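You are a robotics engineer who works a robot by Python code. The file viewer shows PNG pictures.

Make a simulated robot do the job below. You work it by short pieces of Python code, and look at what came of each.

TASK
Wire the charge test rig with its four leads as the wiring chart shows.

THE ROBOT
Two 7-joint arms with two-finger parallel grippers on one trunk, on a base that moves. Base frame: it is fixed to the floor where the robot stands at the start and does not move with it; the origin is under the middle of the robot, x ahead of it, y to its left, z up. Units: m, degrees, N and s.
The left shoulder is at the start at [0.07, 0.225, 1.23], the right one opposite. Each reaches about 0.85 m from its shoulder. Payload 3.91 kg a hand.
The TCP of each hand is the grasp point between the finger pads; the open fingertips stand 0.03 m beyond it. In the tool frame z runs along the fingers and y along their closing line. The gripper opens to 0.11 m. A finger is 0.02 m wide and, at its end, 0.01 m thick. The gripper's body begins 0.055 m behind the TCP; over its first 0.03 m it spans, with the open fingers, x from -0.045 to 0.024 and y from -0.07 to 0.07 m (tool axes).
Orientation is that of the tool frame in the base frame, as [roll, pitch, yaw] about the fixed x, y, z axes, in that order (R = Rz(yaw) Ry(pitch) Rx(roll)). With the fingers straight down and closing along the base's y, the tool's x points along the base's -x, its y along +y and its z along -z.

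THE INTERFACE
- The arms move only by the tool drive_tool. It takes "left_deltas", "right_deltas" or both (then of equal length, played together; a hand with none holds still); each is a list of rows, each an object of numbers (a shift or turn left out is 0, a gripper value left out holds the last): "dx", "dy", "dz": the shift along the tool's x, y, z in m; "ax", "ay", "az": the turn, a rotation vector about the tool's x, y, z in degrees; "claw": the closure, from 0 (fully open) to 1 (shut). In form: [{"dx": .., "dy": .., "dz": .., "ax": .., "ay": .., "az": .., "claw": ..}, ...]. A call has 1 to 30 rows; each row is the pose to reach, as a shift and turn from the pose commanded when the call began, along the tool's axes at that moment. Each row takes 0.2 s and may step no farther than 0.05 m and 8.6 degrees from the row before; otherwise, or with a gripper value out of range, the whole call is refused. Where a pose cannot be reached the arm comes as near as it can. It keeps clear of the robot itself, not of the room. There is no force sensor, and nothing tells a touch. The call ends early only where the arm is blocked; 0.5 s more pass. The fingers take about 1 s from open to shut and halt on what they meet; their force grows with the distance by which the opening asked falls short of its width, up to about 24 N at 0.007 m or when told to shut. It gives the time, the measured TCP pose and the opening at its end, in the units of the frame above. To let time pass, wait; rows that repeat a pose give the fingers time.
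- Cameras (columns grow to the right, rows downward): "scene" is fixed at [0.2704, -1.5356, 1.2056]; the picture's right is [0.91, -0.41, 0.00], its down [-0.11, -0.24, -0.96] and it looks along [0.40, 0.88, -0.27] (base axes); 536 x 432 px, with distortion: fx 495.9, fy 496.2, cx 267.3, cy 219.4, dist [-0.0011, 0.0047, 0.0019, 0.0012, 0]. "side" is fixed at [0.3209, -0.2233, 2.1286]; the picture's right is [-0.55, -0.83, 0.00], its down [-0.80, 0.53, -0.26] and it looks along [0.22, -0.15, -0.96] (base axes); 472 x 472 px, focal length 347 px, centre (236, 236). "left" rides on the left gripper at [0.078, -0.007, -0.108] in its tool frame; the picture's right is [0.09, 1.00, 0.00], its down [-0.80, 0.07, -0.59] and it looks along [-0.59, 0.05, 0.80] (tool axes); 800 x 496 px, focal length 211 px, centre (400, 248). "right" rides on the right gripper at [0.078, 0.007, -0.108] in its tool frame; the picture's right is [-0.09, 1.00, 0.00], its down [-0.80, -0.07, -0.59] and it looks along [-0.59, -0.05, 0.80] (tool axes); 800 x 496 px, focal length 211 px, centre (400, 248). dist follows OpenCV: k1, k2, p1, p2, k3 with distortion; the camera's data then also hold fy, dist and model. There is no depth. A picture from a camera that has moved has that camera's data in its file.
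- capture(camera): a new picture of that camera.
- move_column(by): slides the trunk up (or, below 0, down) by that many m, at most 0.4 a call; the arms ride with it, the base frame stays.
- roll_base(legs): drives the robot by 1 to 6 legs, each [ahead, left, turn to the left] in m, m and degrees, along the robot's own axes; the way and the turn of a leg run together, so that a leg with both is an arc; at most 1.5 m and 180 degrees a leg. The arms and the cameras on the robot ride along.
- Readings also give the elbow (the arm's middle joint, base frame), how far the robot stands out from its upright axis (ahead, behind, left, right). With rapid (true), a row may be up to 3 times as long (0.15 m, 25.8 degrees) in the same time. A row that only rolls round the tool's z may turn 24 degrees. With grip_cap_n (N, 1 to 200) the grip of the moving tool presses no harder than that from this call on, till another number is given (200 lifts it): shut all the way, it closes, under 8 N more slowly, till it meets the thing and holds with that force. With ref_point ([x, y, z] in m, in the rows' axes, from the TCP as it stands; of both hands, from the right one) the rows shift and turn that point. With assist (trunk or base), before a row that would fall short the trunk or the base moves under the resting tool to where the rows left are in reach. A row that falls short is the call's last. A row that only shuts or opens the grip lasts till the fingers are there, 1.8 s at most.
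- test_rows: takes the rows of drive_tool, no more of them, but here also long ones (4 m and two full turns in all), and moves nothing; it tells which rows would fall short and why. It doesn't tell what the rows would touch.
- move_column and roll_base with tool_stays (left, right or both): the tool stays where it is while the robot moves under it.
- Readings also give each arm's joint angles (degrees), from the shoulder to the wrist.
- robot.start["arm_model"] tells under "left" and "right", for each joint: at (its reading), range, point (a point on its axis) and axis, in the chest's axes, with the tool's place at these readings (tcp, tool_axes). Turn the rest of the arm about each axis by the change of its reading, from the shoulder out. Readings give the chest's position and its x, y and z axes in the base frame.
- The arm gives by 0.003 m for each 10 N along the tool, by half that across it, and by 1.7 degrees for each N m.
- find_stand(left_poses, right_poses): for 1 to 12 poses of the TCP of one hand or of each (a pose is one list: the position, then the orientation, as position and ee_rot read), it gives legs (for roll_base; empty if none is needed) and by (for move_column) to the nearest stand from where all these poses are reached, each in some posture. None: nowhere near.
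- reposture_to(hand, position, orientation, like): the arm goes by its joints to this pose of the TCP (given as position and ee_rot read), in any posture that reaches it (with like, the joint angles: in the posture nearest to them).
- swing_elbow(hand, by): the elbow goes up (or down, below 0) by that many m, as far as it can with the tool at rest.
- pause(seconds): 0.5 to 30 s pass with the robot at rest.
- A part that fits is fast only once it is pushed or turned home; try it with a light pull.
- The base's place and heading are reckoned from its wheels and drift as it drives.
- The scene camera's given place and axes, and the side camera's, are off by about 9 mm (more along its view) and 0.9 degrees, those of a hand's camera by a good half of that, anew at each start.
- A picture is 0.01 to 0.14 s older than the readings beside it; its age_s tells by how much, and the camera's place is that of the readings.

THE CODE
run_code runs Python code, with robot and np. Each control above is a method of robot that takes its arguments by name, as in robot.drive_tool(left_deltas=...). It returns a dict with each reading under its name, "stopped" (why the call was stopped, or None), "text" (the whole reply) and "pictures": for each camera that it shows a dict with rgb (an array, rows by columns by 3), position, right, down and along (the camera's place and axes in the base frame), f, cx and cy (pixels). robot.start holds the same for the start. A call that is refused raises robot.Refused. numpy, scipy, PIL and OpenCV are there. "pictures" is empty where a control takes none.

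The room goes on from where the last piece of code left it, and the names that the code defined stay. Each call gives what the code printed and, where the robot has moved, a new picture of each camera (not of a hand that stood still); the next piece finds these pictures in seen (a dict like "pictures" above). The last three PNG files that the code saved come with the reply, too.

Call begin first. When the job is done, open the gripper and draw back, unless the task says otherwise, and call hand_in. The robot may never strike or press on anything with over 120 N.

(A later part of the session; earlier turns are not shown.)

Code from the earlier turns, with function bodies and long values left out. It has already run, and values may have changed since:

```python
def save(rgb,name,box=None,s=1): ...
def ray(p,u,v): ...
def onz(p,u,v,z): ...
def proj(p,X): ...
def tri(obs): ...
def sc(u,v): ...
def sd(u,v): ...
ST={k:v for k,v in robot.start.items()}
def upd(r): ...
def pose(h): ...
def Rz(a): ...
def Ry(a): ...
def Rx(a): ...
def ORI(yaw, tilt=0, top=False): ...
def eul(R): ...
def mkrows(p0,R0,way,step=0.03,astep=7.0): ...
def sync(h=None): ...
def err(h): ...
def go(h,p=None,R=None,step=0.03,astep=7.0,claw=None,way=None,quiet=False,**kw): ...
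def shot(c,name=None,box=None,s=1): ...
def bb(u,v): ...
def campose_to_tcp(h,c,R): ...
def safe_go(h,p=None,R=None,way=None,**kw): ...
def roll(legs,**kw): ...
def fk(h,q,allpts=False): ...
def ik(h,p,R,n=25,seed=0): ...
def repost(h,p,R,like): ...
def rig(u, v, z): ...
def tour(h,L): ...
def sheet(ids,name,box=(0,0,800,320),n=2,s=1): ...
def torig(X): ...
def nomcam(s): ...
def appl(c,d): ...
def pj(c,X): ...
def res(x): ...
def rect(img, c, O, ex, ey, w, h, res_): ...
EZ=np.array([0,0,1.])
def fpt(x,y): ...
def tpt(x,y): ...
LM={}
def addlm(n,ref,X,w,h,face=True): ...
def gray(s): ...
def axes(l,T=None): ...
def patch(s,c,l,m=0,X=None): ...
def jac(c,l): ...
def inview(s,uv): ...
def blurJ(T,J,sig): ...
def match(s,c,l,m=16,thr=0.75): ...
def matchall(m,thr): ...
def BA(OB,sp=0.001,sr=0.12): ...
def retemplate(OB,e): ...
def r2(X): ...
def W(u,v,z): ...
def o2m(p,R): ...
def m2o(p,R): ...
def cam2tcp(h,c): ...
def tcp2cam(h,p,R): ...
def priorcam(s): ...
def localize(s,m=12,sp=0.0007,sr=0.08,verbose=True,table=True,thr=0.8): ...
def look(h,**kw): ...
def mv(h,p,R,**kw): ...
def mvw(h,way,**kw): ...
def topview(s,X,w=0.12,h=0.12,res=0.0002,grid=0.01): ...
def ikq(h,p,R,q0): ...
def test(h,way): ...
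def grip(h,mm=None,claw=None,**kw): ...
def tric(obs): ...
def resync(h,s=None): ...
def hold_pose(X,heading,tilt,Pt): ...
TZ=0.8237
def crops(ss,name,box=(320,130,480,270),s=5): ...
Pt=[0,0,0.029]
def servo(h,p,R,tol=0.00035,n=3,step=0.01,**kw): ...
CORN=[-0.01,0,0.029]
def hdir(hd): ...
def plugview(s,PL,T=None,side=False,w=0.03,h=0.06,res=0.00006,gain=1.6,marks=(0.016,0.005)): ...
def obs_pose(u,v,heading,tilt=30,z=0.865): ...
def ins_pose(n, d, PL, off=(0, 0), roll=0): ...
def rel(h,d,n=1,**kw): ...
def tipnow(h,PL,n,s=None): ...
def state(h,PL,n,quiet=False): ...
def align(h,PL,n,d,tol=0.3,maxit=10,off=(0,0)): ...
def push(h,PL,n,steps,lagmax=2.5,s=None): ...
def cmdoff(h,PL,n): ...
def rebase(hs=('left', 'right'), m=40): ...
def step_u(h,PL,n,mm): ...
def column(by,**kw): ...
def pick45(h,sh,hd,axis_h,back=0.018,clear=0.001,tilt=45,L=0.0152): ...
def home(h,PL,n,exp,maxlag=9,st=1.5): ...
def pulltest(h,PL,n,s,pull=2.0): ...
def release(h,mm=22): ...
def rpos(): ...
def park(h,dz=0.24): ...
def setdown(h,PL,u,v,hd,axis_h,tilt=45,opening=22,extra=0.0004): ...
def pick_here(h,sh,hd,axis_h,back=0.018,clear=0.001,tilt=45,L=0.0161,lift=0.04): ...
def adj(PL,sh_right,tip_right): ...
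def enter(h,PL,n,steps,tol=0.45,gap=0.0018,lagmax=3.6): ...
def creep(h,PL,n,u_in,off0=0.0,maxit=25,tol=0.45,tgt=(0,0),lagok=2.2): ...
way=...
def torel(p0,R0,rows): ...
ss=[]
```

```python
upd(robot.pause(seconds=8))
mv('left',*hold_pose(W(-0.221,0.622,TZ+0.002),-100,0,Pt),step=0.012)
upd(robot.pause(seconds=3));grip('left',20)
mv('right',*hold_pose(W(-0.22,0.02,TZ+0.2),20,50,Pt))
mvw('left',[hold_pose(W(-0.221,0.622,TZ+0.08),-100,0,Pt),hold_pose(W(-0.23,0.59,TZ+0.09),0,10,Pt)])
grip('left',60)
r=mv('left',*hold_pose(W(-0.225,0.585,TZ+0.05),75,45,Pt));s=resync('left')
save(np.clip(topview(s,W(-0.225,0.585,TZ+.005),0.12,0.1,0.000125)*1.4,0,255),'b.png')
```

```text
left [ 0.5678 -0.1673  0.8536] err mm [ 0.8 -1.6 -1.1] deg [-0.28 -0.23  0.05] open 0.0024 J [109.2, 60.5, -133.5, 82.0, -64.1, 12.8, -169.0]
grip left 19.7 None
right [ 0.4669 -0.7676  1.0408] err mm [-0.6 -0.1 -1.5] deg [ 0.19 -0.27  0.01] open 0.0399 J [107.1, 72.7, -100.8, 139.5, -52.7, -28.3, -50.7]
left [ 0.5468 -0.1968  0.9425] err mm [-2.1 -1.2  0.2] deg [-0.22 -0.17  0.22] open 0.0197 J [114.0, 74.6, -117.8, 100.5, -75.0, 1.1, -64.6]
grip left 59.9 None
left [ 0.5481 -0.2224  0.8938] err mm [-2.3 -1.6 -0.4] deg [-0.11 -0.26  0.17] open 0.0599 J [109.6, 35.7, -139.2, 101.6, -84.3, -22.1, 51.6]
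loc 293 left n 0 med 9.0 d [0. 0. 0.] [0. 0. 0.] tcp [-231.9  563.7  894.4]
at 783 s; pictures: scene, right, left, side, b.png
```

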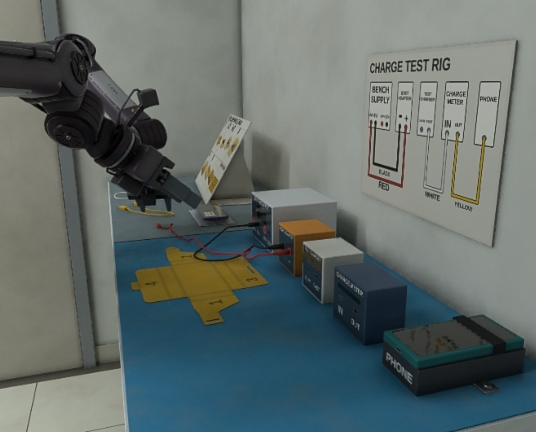

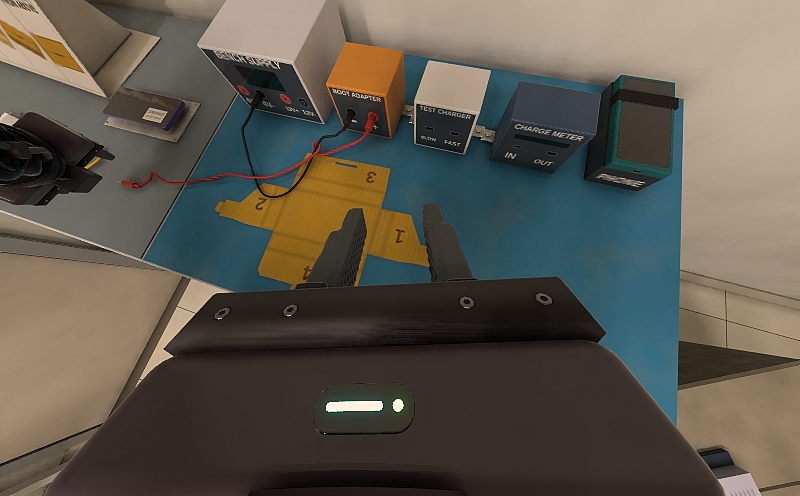

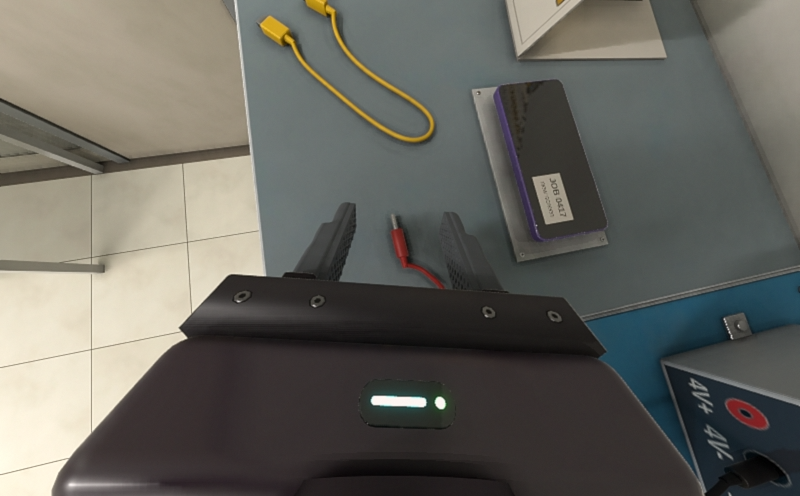

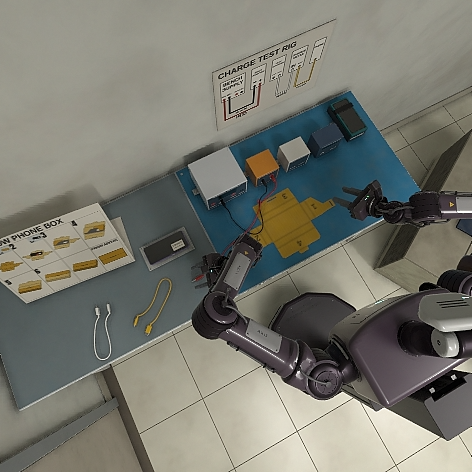

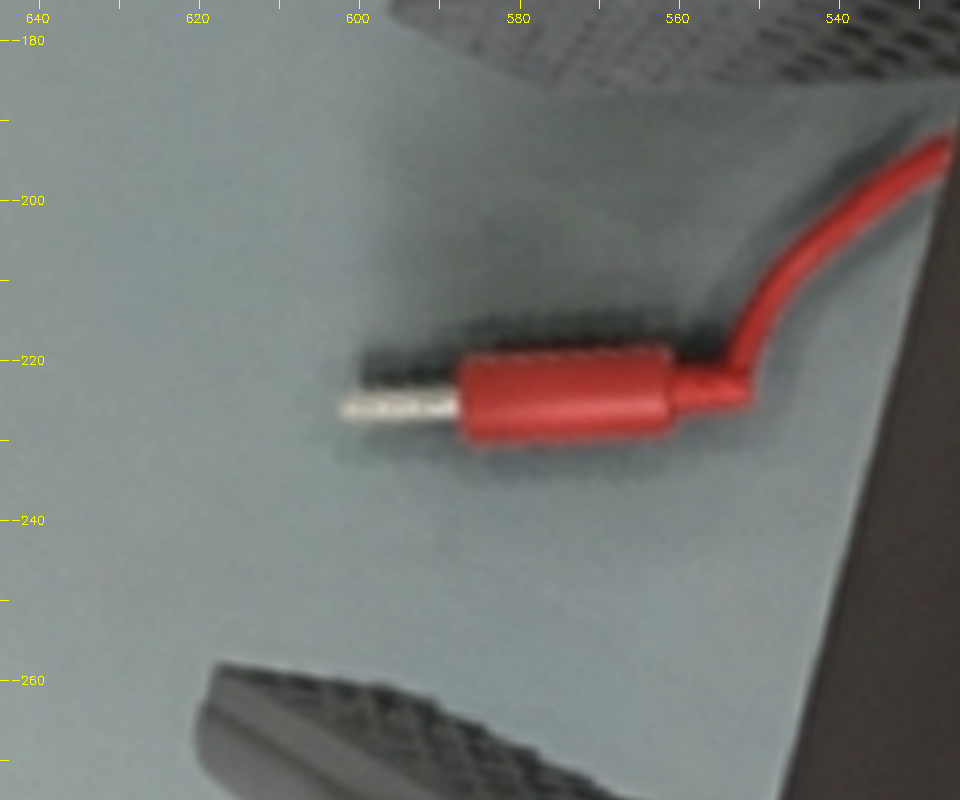

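```python
sh=W(-0.2254,0.5862,TZ-0.0003);hd=93
for t in(45,40,35):
    tt=test('left',[m2o(*hold_pose(sh-hdir(hd)*0.018+EZ*z,hd,t,CORN)) for z in(0.03,0.0)]);print(t,tt)
    if 'every row' in tt: break
grip('left',22)
if 'every row' in tt:
    s=servo('left',*hold_pose(sh-hdir(hd)*0.018+EZ*0.025,hd,t,CORN),n=1,step=0.02)
    save(np.clip(topview(s,W(-0.225,0.585,TZ+.005),0.12,0.1,0.000125)*1.4,0,255),'b.png');print(ST['left_joint angles'])
```

```text
45 every row is in reach
grip left 21.8 None
 servo 294 n 0 err uvz [ 0.42  0.39 -0.2 ] [ 0.11 -0.12 -0.2 ]
[106.0, 23.7, -143.5, 86.8, -83.9, -4.2, 61.3]
at 785 s; pictures: scene, left, side, b.png
```

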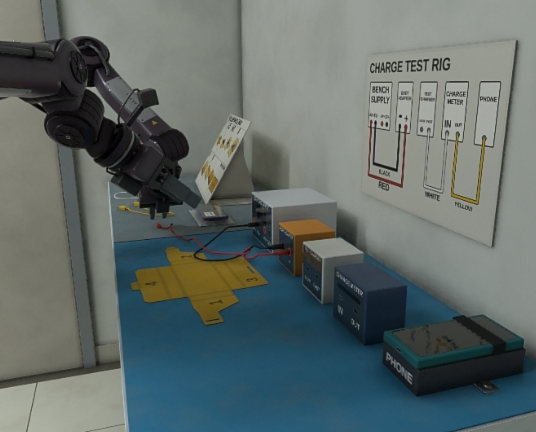

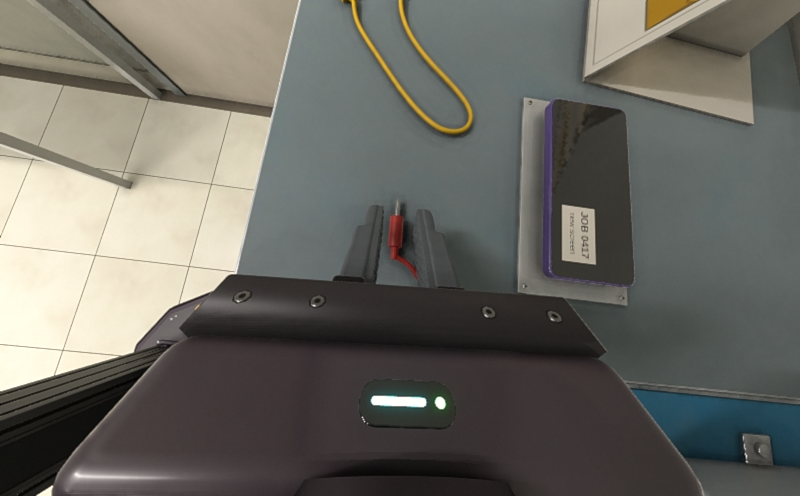

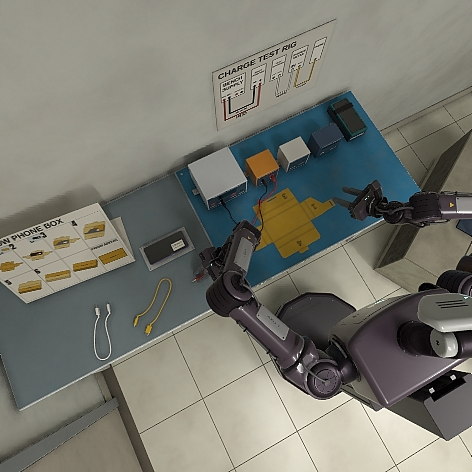

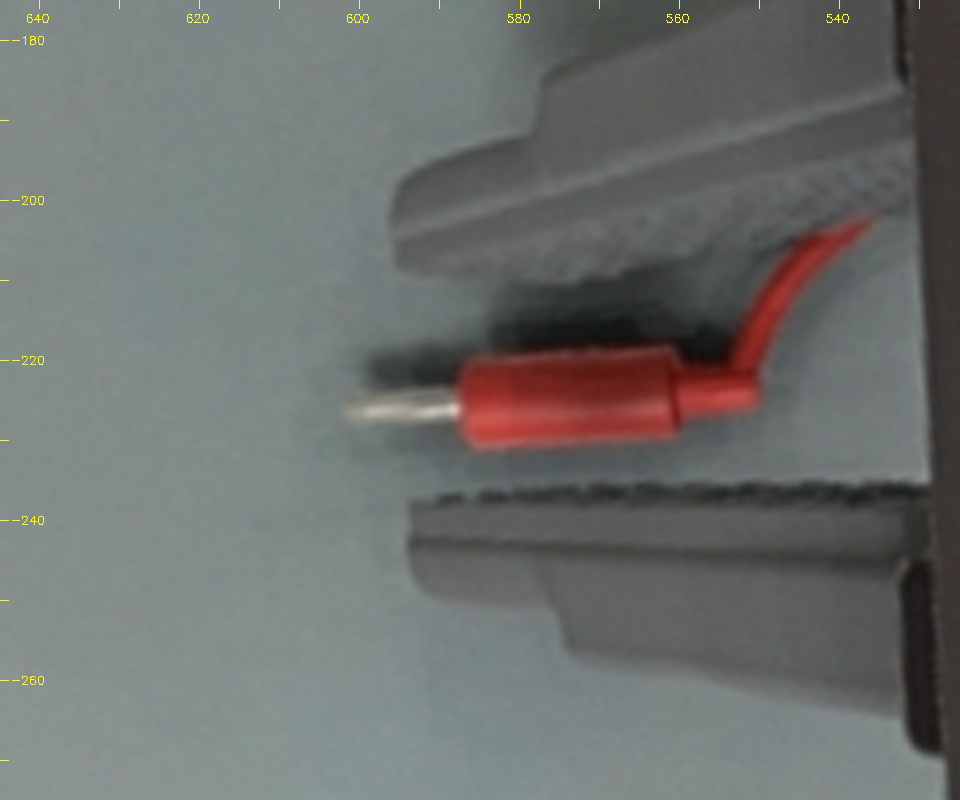

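```python
import inspect
names=['ORI','hold_pose','hdir','mv','mvw','go','test','rel','grip','shot','look','resync','servo','topview','plugview','crops','save','tric','pick45','pick_here','setdown','adj','ins_pose','state','align','push','enter','creep','cmdoff','step_u','home','pulltest','release','obs_pose','park','roll','column','repost','ik','ikq','fk','rpos','rebase','W','r2','m2o']
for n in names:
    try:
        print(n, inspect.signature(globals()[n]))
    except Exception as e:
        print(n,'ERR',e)
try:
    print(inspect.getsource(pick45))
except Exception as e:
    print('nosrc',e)
print(sh,hd,r2(sh))
s=shot('left'); 
print(type(s), s.keys() if hasattr(s,'keys') else None)
```

```text
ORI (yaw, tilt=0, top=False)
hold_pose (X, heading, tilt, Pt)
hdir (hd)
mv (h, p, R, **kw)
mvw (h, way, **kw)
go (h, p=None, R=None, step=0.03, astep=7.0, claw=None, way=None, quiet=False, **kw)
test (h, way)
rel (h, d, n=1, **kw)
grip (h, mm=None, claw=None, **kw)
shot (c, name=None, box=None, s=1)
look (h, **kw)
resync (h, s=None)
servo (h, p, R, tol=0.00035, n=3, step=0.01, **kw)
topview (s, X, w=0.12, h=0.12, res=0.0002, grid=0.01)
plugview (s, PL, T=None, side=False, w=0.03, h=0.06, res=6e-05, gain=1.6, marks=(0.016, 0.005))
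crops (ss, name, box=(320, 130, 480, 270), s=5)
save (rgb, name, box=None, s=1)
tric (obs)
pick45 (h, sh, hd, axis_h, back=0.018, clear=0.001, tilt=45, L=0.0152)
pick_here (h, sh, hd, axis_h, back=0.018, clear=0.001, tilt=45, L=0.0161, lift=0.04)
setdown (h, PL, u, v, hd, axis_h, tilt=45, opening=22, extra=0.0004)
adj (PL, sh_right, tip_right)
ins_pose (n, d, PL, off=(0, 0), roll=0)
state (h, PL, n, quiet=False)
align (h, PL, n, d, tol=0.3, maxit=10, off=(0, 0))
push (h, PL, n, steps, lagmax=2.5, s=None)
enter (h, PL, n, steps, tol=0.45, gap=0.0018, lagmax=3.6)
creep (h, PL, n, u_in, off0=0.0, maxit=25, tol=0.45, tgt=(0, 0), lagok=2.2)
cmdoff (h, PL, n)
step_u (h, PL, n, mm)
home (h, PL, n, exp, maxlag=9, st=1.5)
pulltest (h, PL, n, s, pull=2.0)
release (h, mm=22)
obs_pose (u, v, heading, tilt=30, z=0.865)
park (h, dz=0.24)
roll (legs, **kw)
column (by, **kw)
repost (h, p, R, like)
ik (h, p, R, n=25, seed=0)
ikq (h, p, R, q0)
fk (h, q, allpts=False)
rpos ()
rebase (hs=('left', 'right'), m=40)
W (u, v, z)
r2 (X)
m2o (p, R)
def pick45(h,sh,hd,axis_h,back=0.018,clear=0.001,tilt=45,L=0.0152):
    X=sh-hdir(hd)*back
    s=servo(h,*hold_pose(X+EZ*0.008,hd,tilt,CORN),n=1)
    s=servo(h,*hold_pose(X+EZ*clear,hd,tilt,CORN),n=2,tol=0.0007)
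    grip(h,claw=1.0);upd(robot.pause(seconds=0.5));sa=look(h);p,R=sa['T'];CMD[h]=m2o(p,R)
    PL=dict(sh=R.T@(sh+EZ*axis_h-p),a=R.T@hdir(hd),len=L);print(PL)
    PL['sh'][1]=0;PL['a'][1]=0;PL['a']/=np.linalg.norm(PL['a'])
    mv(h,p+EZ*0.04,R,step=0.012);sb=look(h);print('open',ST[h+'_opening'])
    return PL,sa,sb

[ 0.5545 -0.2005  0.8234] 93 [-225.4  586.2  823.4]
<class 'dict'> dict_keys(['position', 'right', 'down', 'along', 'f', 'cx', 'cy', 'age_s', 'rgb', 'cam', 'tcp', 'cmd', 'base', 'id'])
at 785 s; pictures: none, as the robot has not moved
```

```python
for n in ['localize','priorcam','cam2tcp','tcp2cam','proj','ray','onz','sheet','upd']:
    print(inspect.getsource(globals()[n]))
print(list(LM.keys()))
s=look('left');print(s['n'])
save(s['rgb'],'a.png')
im=topview(s,sh,0.08,0.08,0.0001);print(type(im))
save(im,'b.png')
```

```text
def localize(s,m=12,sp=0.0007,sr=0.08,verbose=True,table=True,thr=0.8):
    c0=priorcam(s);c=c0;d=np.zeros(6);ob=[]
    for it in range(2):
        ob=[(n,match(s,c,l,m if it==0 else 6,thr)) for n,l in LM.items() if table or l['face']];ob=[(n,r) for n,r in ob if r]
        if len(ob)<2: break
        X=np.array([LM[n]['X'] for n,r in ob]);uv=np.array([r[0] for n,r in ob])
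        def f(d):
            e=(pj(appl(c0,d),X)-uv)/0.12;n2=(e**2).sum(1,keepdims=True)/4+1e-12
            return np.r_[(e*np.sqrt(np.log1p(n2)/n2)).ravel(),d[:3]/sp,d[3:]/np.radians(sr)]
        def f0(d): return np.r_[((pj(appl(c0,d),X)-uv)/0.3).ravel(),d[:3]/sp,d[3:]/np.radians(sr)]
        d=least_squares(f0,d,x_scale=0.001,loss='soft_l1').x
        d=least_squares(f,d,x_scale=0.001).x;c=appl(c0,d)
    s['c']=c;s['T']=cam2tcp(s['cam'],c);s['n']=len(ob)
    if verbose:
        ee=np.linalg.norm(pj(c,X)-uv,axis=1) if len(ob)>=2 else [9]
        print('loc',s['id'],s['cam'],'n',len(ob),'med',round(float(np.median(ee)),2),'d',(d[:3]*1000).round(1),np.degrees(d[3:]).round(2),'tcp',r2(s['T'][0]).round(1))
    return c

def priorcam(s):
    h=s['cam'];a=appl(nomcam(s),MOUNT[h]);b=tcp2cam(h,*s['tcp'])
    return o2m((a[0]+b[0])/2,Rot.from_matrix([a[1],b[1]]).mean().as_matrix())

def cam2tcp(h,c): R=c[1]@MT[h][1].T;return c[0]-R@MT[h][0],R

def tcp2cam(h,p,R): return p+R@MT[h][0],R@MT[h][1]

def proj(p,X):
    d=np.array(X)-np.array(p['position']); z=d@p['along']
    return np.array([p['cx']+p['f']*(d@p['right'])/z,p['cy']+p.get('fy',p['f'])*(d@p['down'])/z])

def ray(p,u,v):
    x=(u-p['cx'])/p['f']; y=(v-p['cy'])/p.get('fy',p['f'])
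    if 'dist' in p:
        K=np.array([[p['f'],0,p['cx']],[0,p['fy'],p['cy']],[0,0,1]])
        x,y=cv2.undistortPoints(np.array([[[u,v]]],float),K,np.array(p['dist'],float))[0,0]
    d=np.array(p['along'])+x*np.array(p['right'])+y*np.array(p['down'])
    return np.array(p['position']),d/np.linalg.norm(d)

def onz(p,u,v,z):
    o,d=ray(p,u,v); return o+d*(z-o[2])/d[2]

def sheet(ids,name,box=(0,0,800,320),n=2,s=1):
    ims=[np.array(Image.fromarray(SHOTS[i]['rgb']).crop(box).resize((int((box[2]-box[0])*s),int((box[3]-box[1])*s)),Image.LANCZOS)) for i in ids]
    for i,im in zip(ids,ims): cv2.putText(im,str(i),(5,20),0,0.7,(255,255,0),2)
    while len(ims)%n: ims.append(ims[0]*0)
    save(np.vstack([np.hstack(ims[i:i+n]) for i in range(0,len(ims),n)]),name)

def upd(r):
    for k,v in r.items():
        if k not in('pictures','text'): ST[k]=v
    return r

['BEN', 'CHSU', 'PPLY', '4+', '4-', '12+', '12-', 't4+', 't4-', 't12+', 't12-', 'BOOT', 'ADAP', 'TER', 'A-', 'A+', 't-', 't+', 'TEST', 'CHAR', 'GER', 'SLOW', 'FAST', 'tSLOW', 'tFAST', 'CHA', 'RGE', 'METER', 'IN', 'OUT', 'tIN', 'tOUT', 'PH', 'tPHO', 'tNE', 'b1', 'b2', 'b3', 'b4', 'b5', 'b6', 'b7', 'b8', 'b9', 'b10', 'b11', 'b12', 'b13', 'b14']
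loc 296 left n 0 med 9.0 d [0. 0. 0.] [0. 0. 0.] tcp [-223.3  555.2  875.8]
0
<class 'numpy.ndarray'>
at 785 s; pictures: a.png, b.png
```

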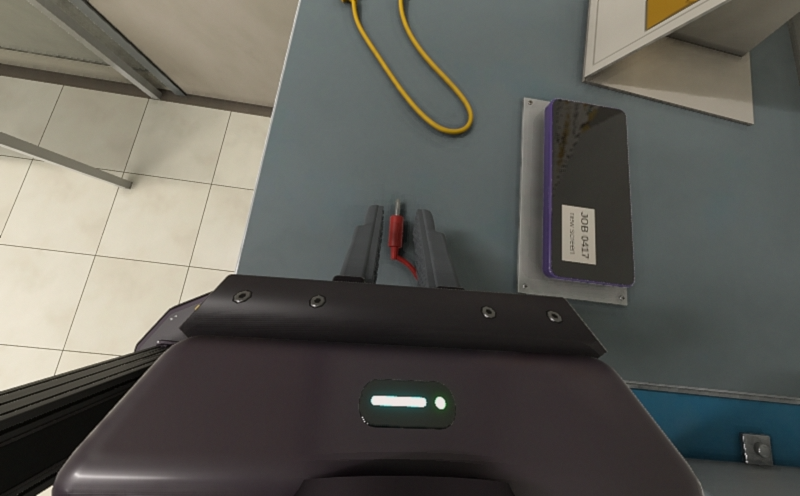

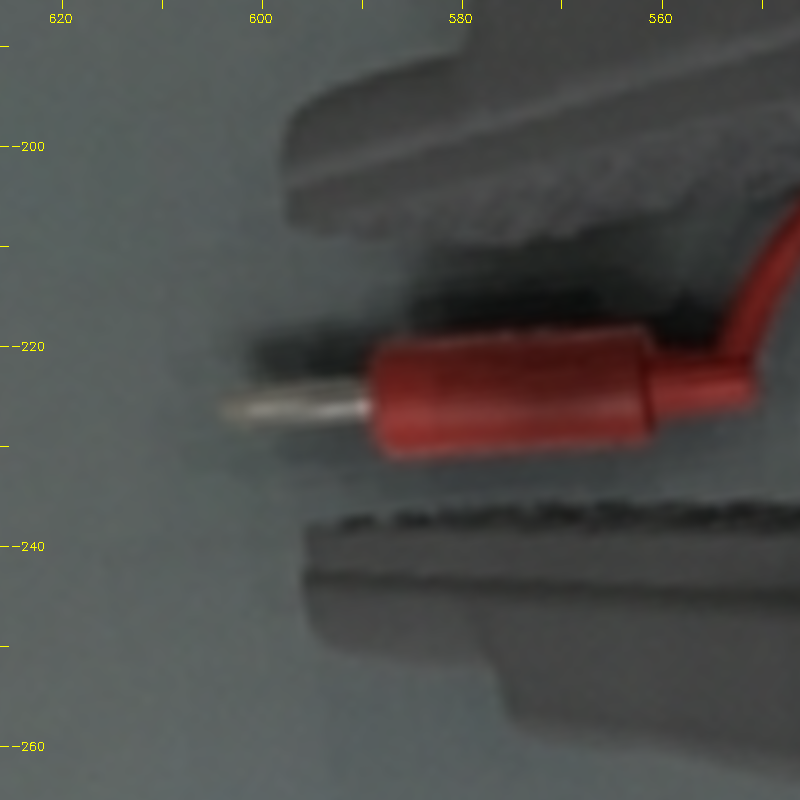

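```python
PL,sa,sb=pick45('left',sh,93,0.005,L=0.0161)
save(np.hstack([plugview(sa,PL),plugview(sb,PL)]),'a.png')
print(ST['left_joint angles'])
```

```text
servo 297 n 0 err uvz [1.28 0.77 0.66] [-0.3   0.23 -0.14]
 servo 298 n 0 err uvz [-0.44  0.03 -1.05] [0.15 0.07 0.3 ]
grip left 9.6 None
loc 299 left n 0 med 9.0 d [0. 0. 0.] [0. 0. 0.] tcp [-223.3  554.7  850.9]
{'sh': array([ 0.0062, -0.0002,  0.0383]), 'a': array([0.7034, 0.0055, 0.7108]), 'len': 0.0161}
left [ 0.5558 -0.2335  0.8907] err mm [-0.1 -1.3 -0.2] deg [-0.09  0.15 -0.02] open 0.0096 J [108.3, 22.9, -144.7, 88.0, -84.2, -1.9, 61.7]
loc 300 left n 0 med 9.0 d [0. 0. 0.] [0. 0. 0.] tcp [-223.7  553.5  890.5]
open 0.0096
[108.3, 22.9, -144.7, 88.0, -84.2, -1.9, 61.7]
at 789 s; pictures: scene, left, side, a.png
```

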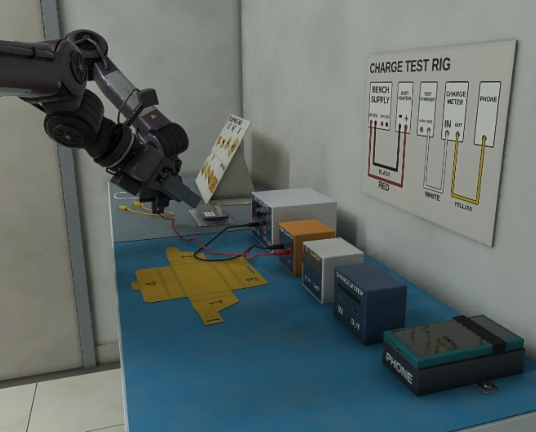

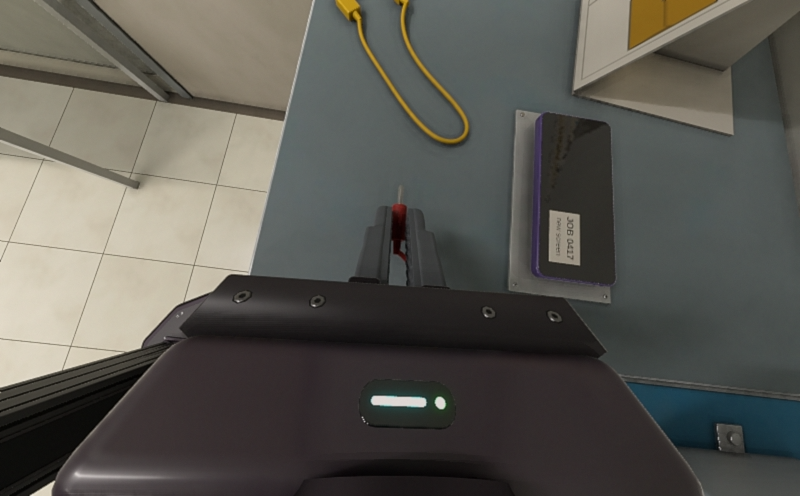

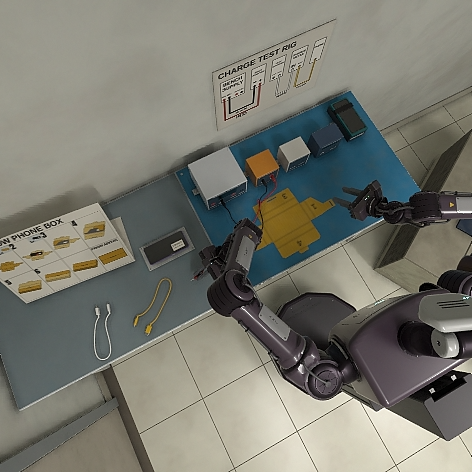

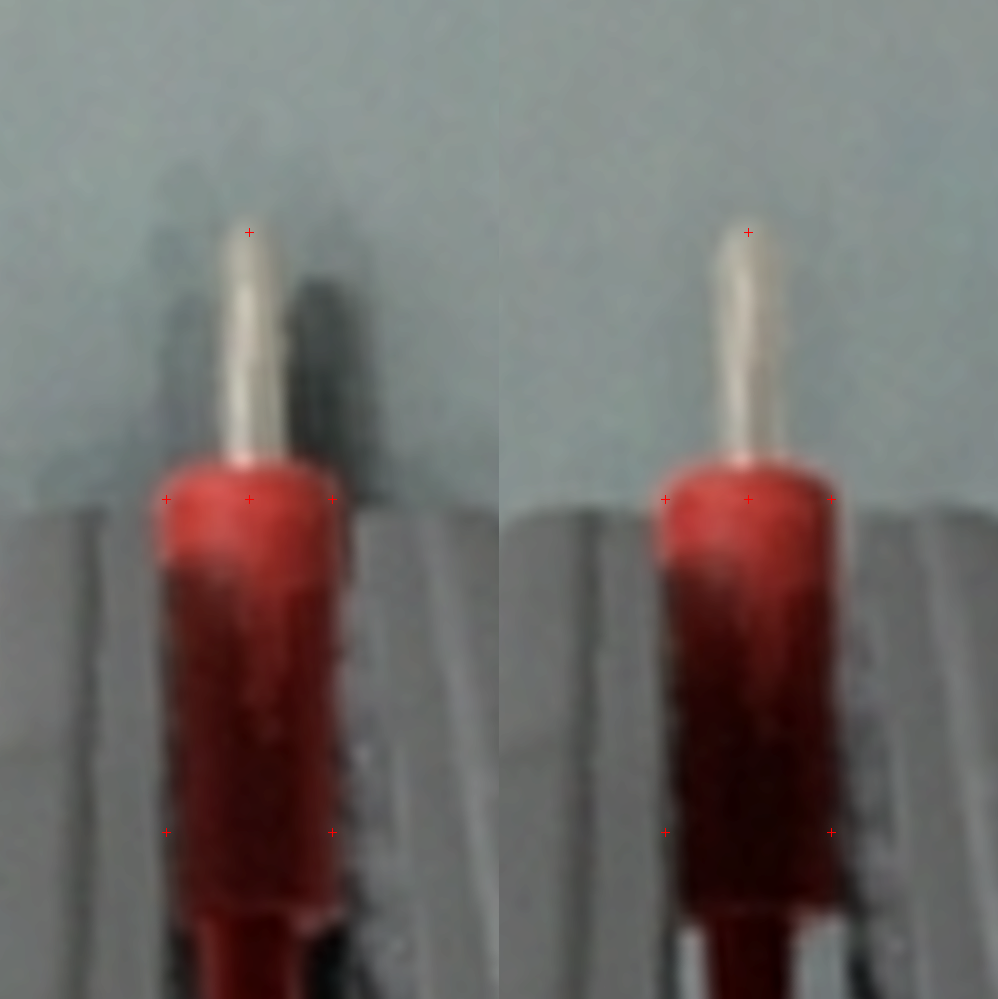

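```python
way=[hold_pose(W(-0.235,0.55,TZ+0.09),70,45,PL['sh']),hold_pose(W(-0.235,0.47,TZ+0.10),25,45,PL['sh']),hold_pose(W(-0.19,0.41,TZ+0.08),0,45,PL['sh']),ins_pose('4+',0.06,PL)]
print(test('left',[m2o(*w) for w in way+[ins_pose('4+',-0.02,PL)]]))
mvw('left',way,step=0.02)
s=look('left');state('left',PL,'4+')
save(plugview(s,PL),'a.png')
```

```text
every row is in reach
left [ 0.6635 -0.4045  0.8901] err mm [-2.1 -0.1  0. ] deg [-0.14  0.02 -0.19] open 0.0096 J [97.6, 48.2, -122.4, 100.4, -30.0, -33.0, -49.3]
loc 301 left n 17 med 0.11 d [-0.1 -0.2  0.1] [0.02 0.09 0.02] tcp [-93.2 398.1 890.1]
  id 302 n 12 shoulder u, tip v z [-61.21  -0.54   0.13] yaw,pitch,roll [-0.28 -0.02 -0.23] open 9.6
at 794 s; pictures: scene, left, side, a.png
```

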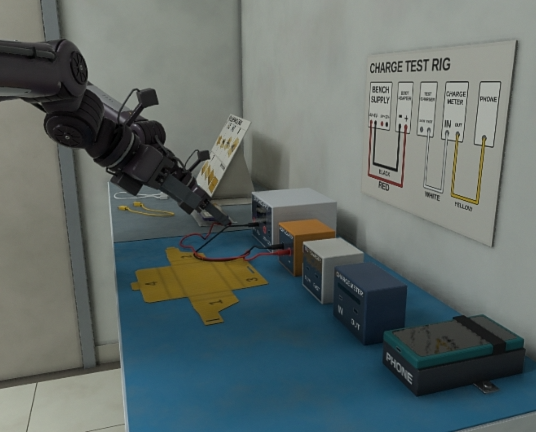

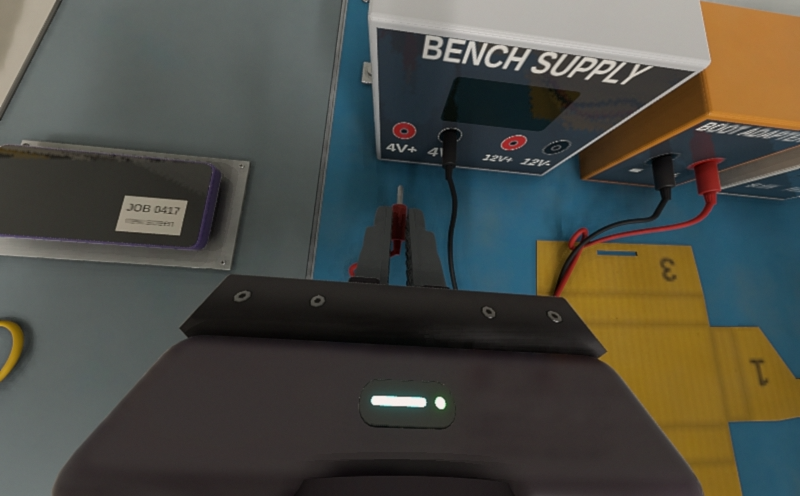

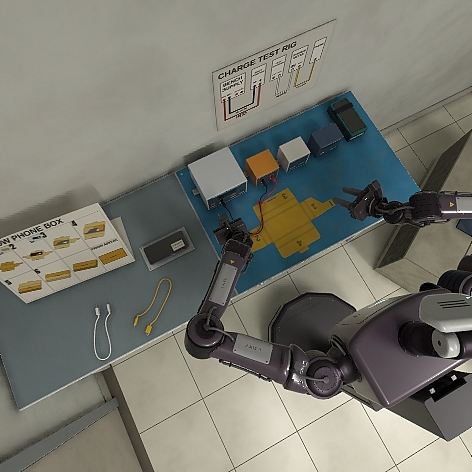

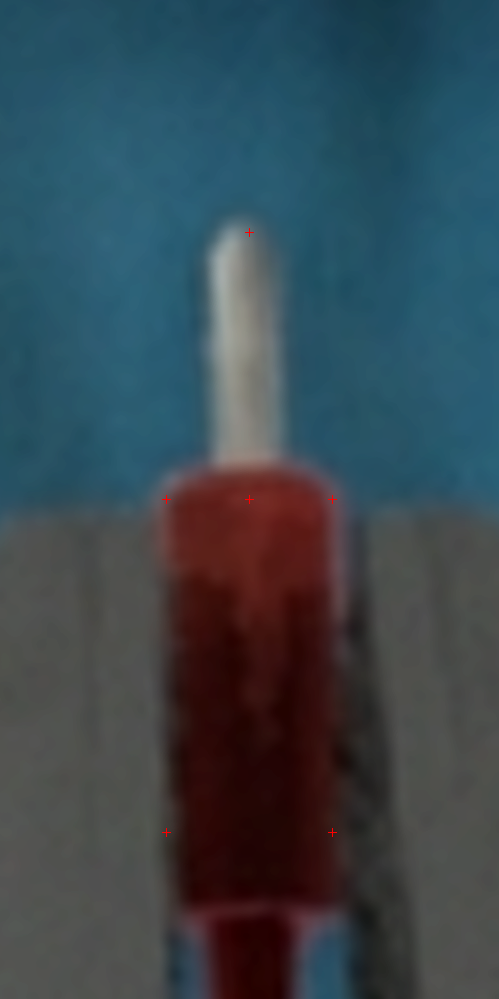

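```python
adj(PL,0,-0.2);PL['sh']=PL['sh']+PL['a']*0.0006
resync('left')
go('left',*m2o(*ins_pose('4+',PL['len']+0.006,PL)),step=0.01,quiet=True);upd(robot.pause(seconds=0.5))
s=align('left',PL,'4+',PL['len']+0.002,tol=0.4,maxit=7)
off0=cmdoff('left',PL,'4+')[0]-s['e'][0];print(off0)
out,ok=creep('left',PL,'4+',-11,off0=off0,maxit=14)
save(np.hstack([plugview(s,PL),plugview(out[-1],PL)]),'a.png')
```

```text
loc 303 left n 17 med 0.11 d [-0.1 -0.2  0.1] [0.01 0.09 0.02] tcp [-93.2 398.1 890.1]
  id 304 n 10 shoulder u, tip v z [-22.72   0.33  -0.66] yaw,pitch,roll [-0.07 -0.15 -0.2 ] open 9.6
  id 305 n 9 shoulder u, tip v z [-18.59   0.33  -0.44] yaw,pitch,roll [-0.03 -0.15 -0.18] open 9.6
  id 306 n 9 shoulder u, tip v z [-18.41   0.42   0.69] yaw,pitch,roll [-0.04 -0.13 -0.19] open 9.6
  id 307 n 9 shoulder u, tip v z [-18.65  -0.47   0.72] yaw,pitch,roll [-0.04 -0.16 -0.19] open 9.6
  id 308 n 9 shoulder u, tip v z [-18.49  -0.42  -0.23] yaw,pitch,roll [-0.05 -0.14 -0.19] open 9.6
  id 309 n 9 shoulder u, tip v z [-18.     0.69  -0.1 ] yaw,pitch,roll [-0.03 -0.14 -0.2 ] open 9.6
  id 310 n 9 shoulder u, tip v z [-18.12  -0.22  -0.07] yaw,pitch,roll [-0.06 -0.12 -0.2 ] open 9.6
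1.3305720512522576
  id 311 n 9 shoulder u, tip v z [-18.12  -0.22  -0.07] yaw,pitch,roll [-0.06 -0.12 -0.2 ] open 9.6
      lag -0.0 -> step 1.5 [0.17 0.  ]
  id 312 n 9 shoulder u, tip v z [-16.42  -0.5    0.19] yaw,pitch,roll [-0.03 -0.14 -0.19] open 9.6
      lag -0.2 -> step 0.5 [ 0.4  -0.15]
  id 313 n 9 shoulder u, tip v z [-16.4   -0.36   0.26] yaw,pitch,roll [-0.03 -0.14 -0.18] open 9.6
      lag 0.28 -> step 1.5 [ 0.29 -0.2 ]
  id 314 n 8 shoulder u, tip v z [-14.94   0.24   0.25] yaw,pitch,roll [-0.06 -0.12 -0.2 ] open 9.6
      lag 0.32 -> step 1.5 [-0.2 -0.2]
  id 315 n 8 shoulder u, tip v z [-13.68   0.04   0.38] yaw,pitch,roll [-0.03 -0.03 -0.17] open 9.6
      lag 0.56 -> step 1.5 [-0.  -0.3]
  id 316 n 7 shoulder u, tip v z [-12.33   0.04   0.63] yaw,pitch,roll [-0.03 -0.02 -0.18] open 9.6
      lag 0.71 -> step 0.5 [-0.   -0.51]
  id 317 n 7 shoulder u, tip v z [-12.03   0.     0.53] yaw,pitch,roll [ 0.04  0.17 -0.17] open 9.6
      lag 0.91 -> step 0.5 [-0.   -0.42]
  id 318 n 7 shoulder u, tip v z [-11.64  -0.02   0.42] yaw,pitch,roll [ 0.01  0.15 -0.17] open 9.6
      lag 1.02 -> step 1.5 [ 0.   -0.33]
  id 319 n 7 shoulder u, tip v z [-10.83  -0.01   0.33] yaw,pitch,roll [-0.05  0.09 -0.19] open 9.6
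entered
at 810 s; pictures: scene, left, side, a.png
```

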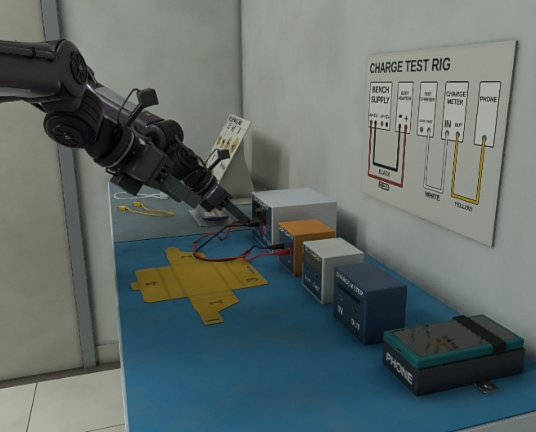

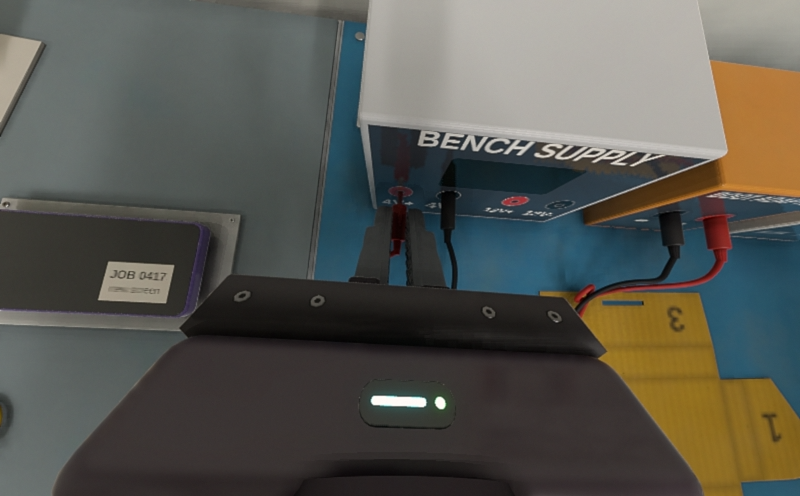

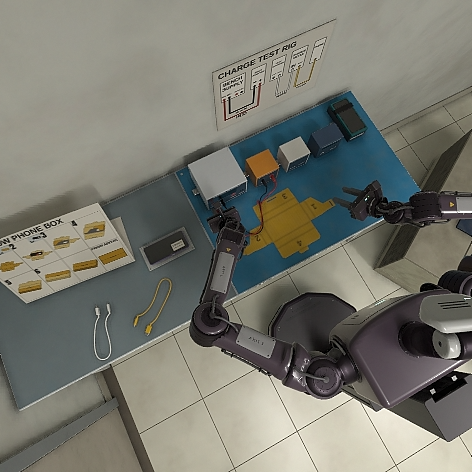

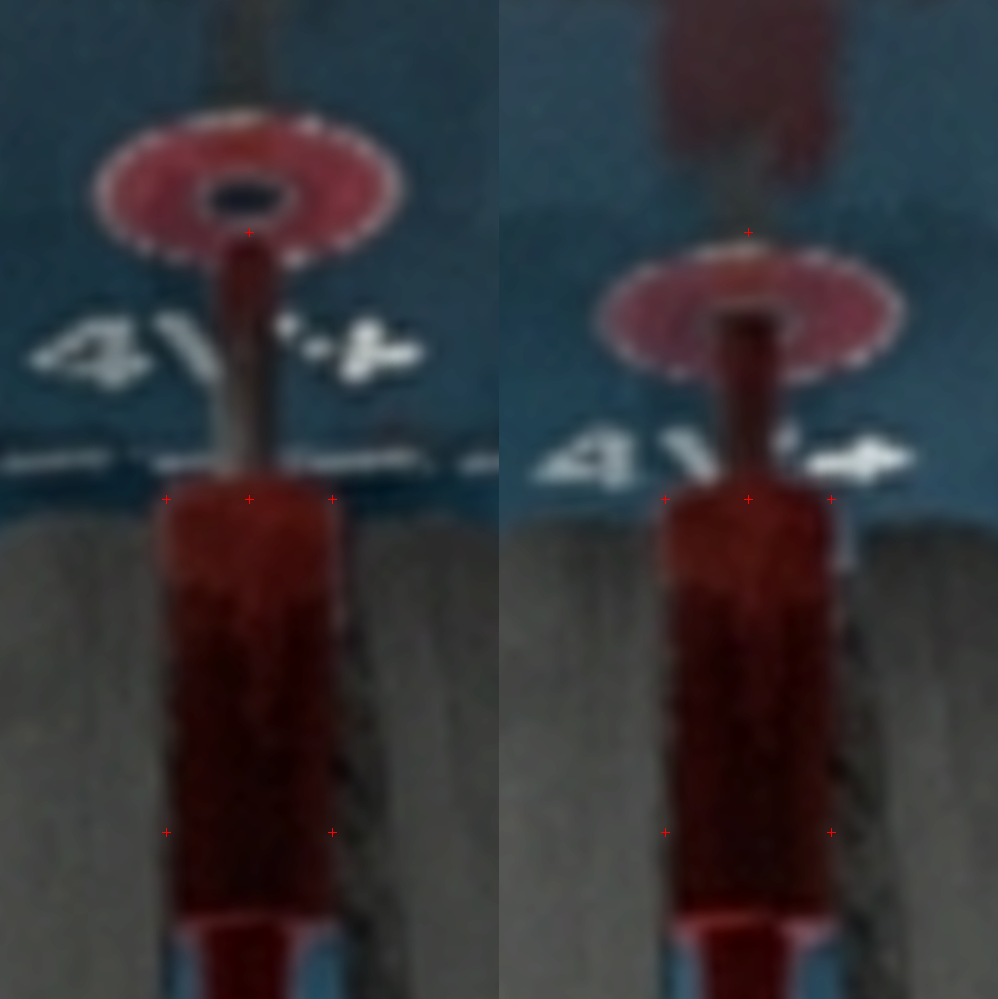

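```python
print(cmdoff('left',PL,'4+'))
out,ok=home('left',PL,'4+',0.0);print(ok)
save(np.hstack([plugview(out[0],PL),plugview(out[-1],PL)]),'a.png')
```

```text
[-7.79 -0.02 -1.97]
  id 321 n 7 shoulder u, tip v z [-8.51  0.03  0.35] yaw,pitch,roll [-0.02  0.17 -0.2 ] open 9.6
     cmd [-6.29 -0.02 -1.97]
  id 322 n 7 shoulder u, tip v z [-6.95 -0.04 -0.58] yaw,pitch,roll [-0.07  0.16 -0.26] open 9.6
     cmd [-4.79 -0.02 -1.97]
  id 323 n 6 shoulder u, tip v z [-6.69 -0.01 -0.65] yaw,pitch,roll [-0.1  -0.02 -0.24] open 9.6
     cmd [-3.29 -0.02 -1.97]
  id 324 n 5 shoulder u, tip v z [-5.72 -0.09 -0.85] yaw,pitch,roll [-0.05 -0.11 -0.23] open 9.6
     cmd [-1.79 -0.02 -1.97]
  id 325 n 6 shoulder u, tip v z [-5.52 -0.01 -0.95] yaw,pitch,roll [-0.02 -0.19 -0.14] open 9.6
     cmd [-0.29 -0.02 -1.97]
  id 326 n 6 shoulder u, tip v z [-5.25 -0.05 -1.22] yaw,pitch,roll [ 0.03 -0.29 -0.07] open 9.6
     cmd [ 1.21 -0.02 -1.97]
  id 327 n 6 shoulder u, tip v z [-4.93 -0.07 -1.57] yaw,pitch,roll [-0.05 -0.41 -0.07] open 9.6
     cmd [ 2.71 -0.02 -1.97]
  id 328 n 5 shoulder u, tip v z [-4.55 -0.04 -1.72] yaw,pitch,roll [-0.05 -0.56 -0.03] open 9.6
     cmd [ 4.21 -0.02 -1.97]
  id 329 n 6 shoulder u, tip v z [-4.28 -0.19 -2.28] yaw,pitch,roll [-0.2  -0.79 -0.13] open 9.6
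     cmd [ 5.71 -0.02 -1.97]
lag/overrun limit
False
at 818 s; pictures: scene, left, side, a.png
```

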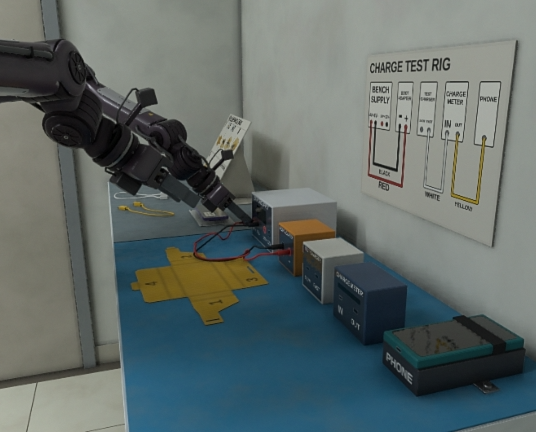

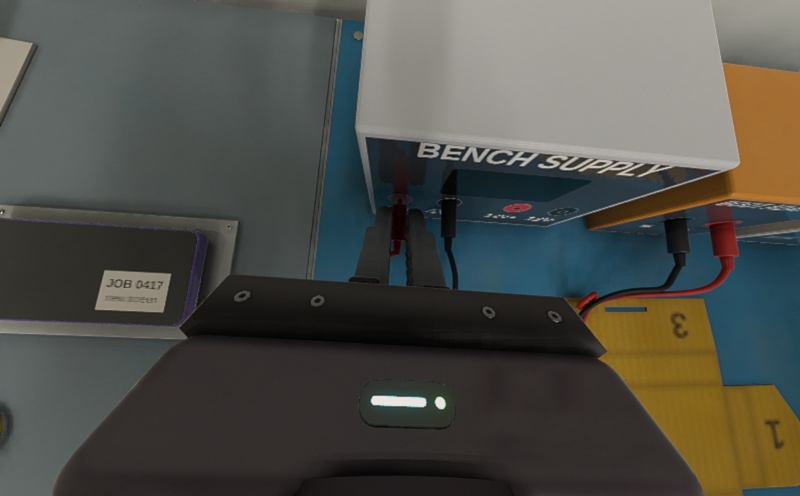

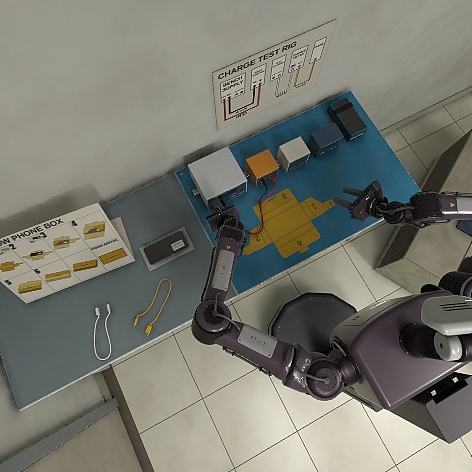

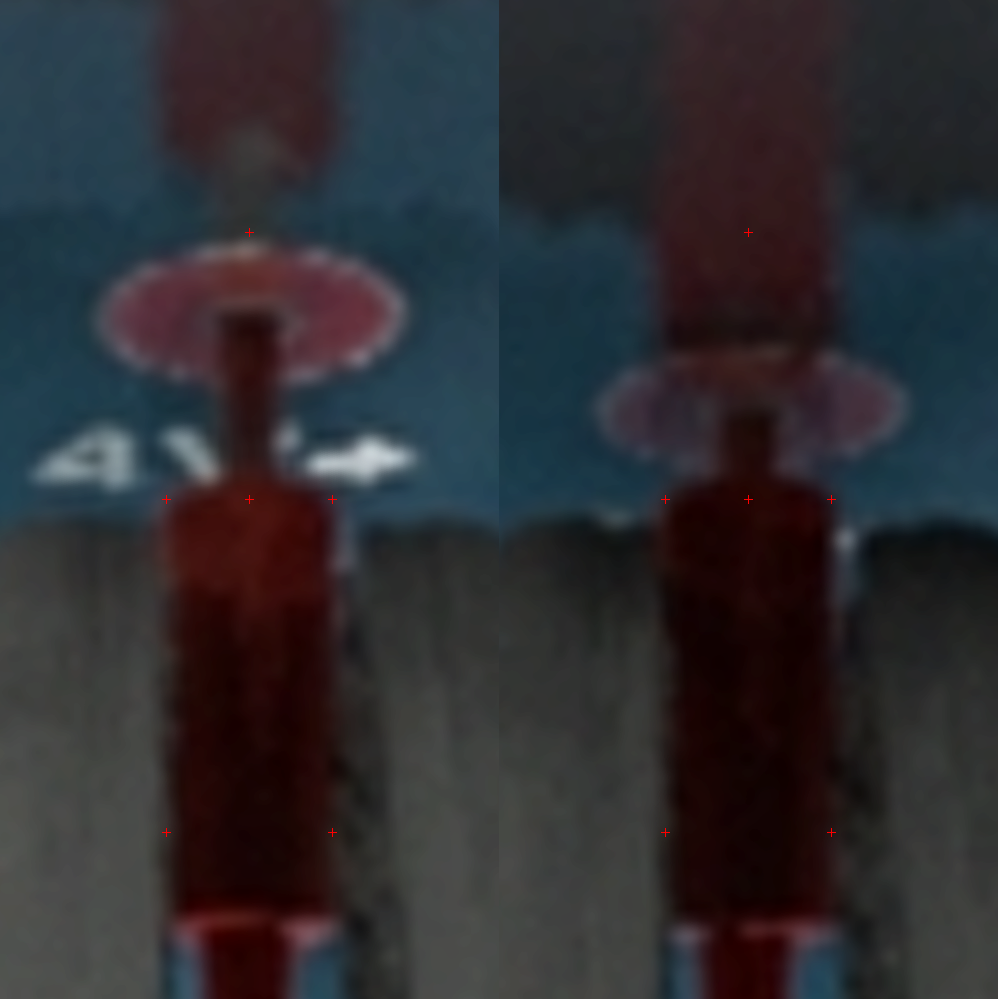

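```python
s=step_u('left',PL,'4+',-6)
rel('left',(0,0,0.0025),step=0.001);upd(robot.pause(seconds=0.5));s=state('left',PL,'4+');print(cmdoff('left',PL,'4+'))
for k in range(6):
    dz=np.clip((0.3-s['e'][2])*0.7,-0.8,0.8)
    rel('left',(0.0013,0,dz/1000),step=0.002);upd(robot.pause(seconds=0.5));s=state('left',PL,'4+');c=cmdoff('left',PL,'4+');print('    ',c)
    if c[0]-s['e'][0]>8.5 or s['e'][0]>-0.8: break
save(plugview(s,PL),'a.png')
```

```text
id 330 n 5 shoulder u, tip v z [-4.28 -0.08 -2.16] yaw,pitch,roll [-0.05 -0.54 -0.08] open 9.6
     cmd [-0.29 -0.02 -1.97]
  id 331 n 5 shoulder u, tip v z [-4.27 -0.04 -2.09] yaw,pitch,roll [-0.11 -0.88 -0.07] open 9.6
[-0.29 -0.02  0.53]
  id 332 n 5 shoulder u, tip v z [-4.25 -0.04 -2.09] yaw,pitch,roll [-0.08 -0.94 -0.03] open 9.6
     [ 1.01 -0.02  1.33]
  id 333 n 6 shoulder u, tip v z [-4.29 -0.03 -2.09] yaw,pitch,roll [-0.18 -1.25 -0.04] open 9.6
     [ 2.31 -0.02  2.13]
  id 334 n 6 shoulder u, tip v z [-4.21 -0.07 -2.14] yaw,pitch,roll [-0.21 -1.46 -0.03] open 9.6
     [ 3.61 -0.02  2.93]
  id 335 n 4 shoulder u, tip v z [-4.12 -0.08 -2.15] yaw,pitch,roll [-0.23 -1.7   0.01] open 9.6
     [ 4.91 -0.02  3.73]
at 825 s; pictures: scene, side, a.png
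```

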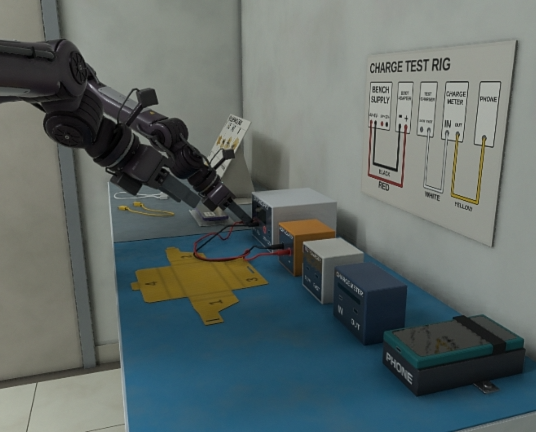

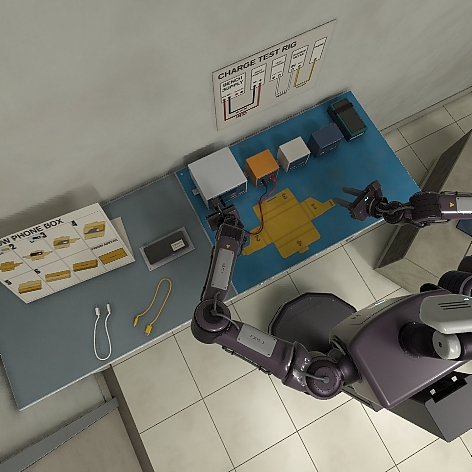

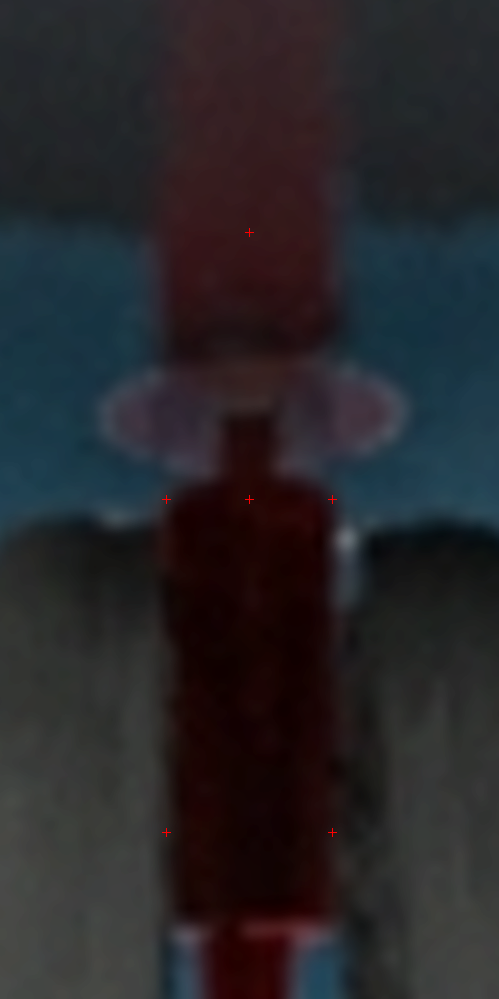

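```python
c=cmdoff('left',PL,'4+')
rel('left',((-4.0-c[0])/1000,0,(0.0-c[2])/1000),step=0.002);upd(robot.pause(seconds=0.5));s1=state('left',PL,'4+');print(cmdoff('left',PL,'4+'))
s2=step_u('left',PL,'4+',-2)
s3=step_u('left',PL,'4+',-2)
save(np.hstack([plugview(x,PL,gain=2.2) for x in (s1,s2,s3)]),'a.png')
x=shot('scene');save(x['rgb'],'b.png',box=(190,170,310,270),s=8)
x=shot('right');save(x['rgb'],'c.png')
```

```text
id 336 n 6 shoulder u, tip v z [-4.15 -0.01 -1.83] yaw,pitch,roll [ 0.07 -0.58 -0.12] open 9.6
[-4.   -0.02 -0.  ]
  id 337 n 6 shoulder u, tip v z [-4.14 -0.11 -1.  ] yaw,pitch,roll [ 0.11 -0.18 -0.18] open 9.6
     cmd [-6.   -0.02 -0.  ]
  id 338 n 6 shoulder u, tip v z [-7.33 -0.09 -0.44] yaw,pitch,roll [ 0.08 -0.24 -0.16] open 9.6
     cmd [-8.   -0.02 -0.  ]
at 829 s; pictures: scene, left, side, a.png, b.png, c.png
```

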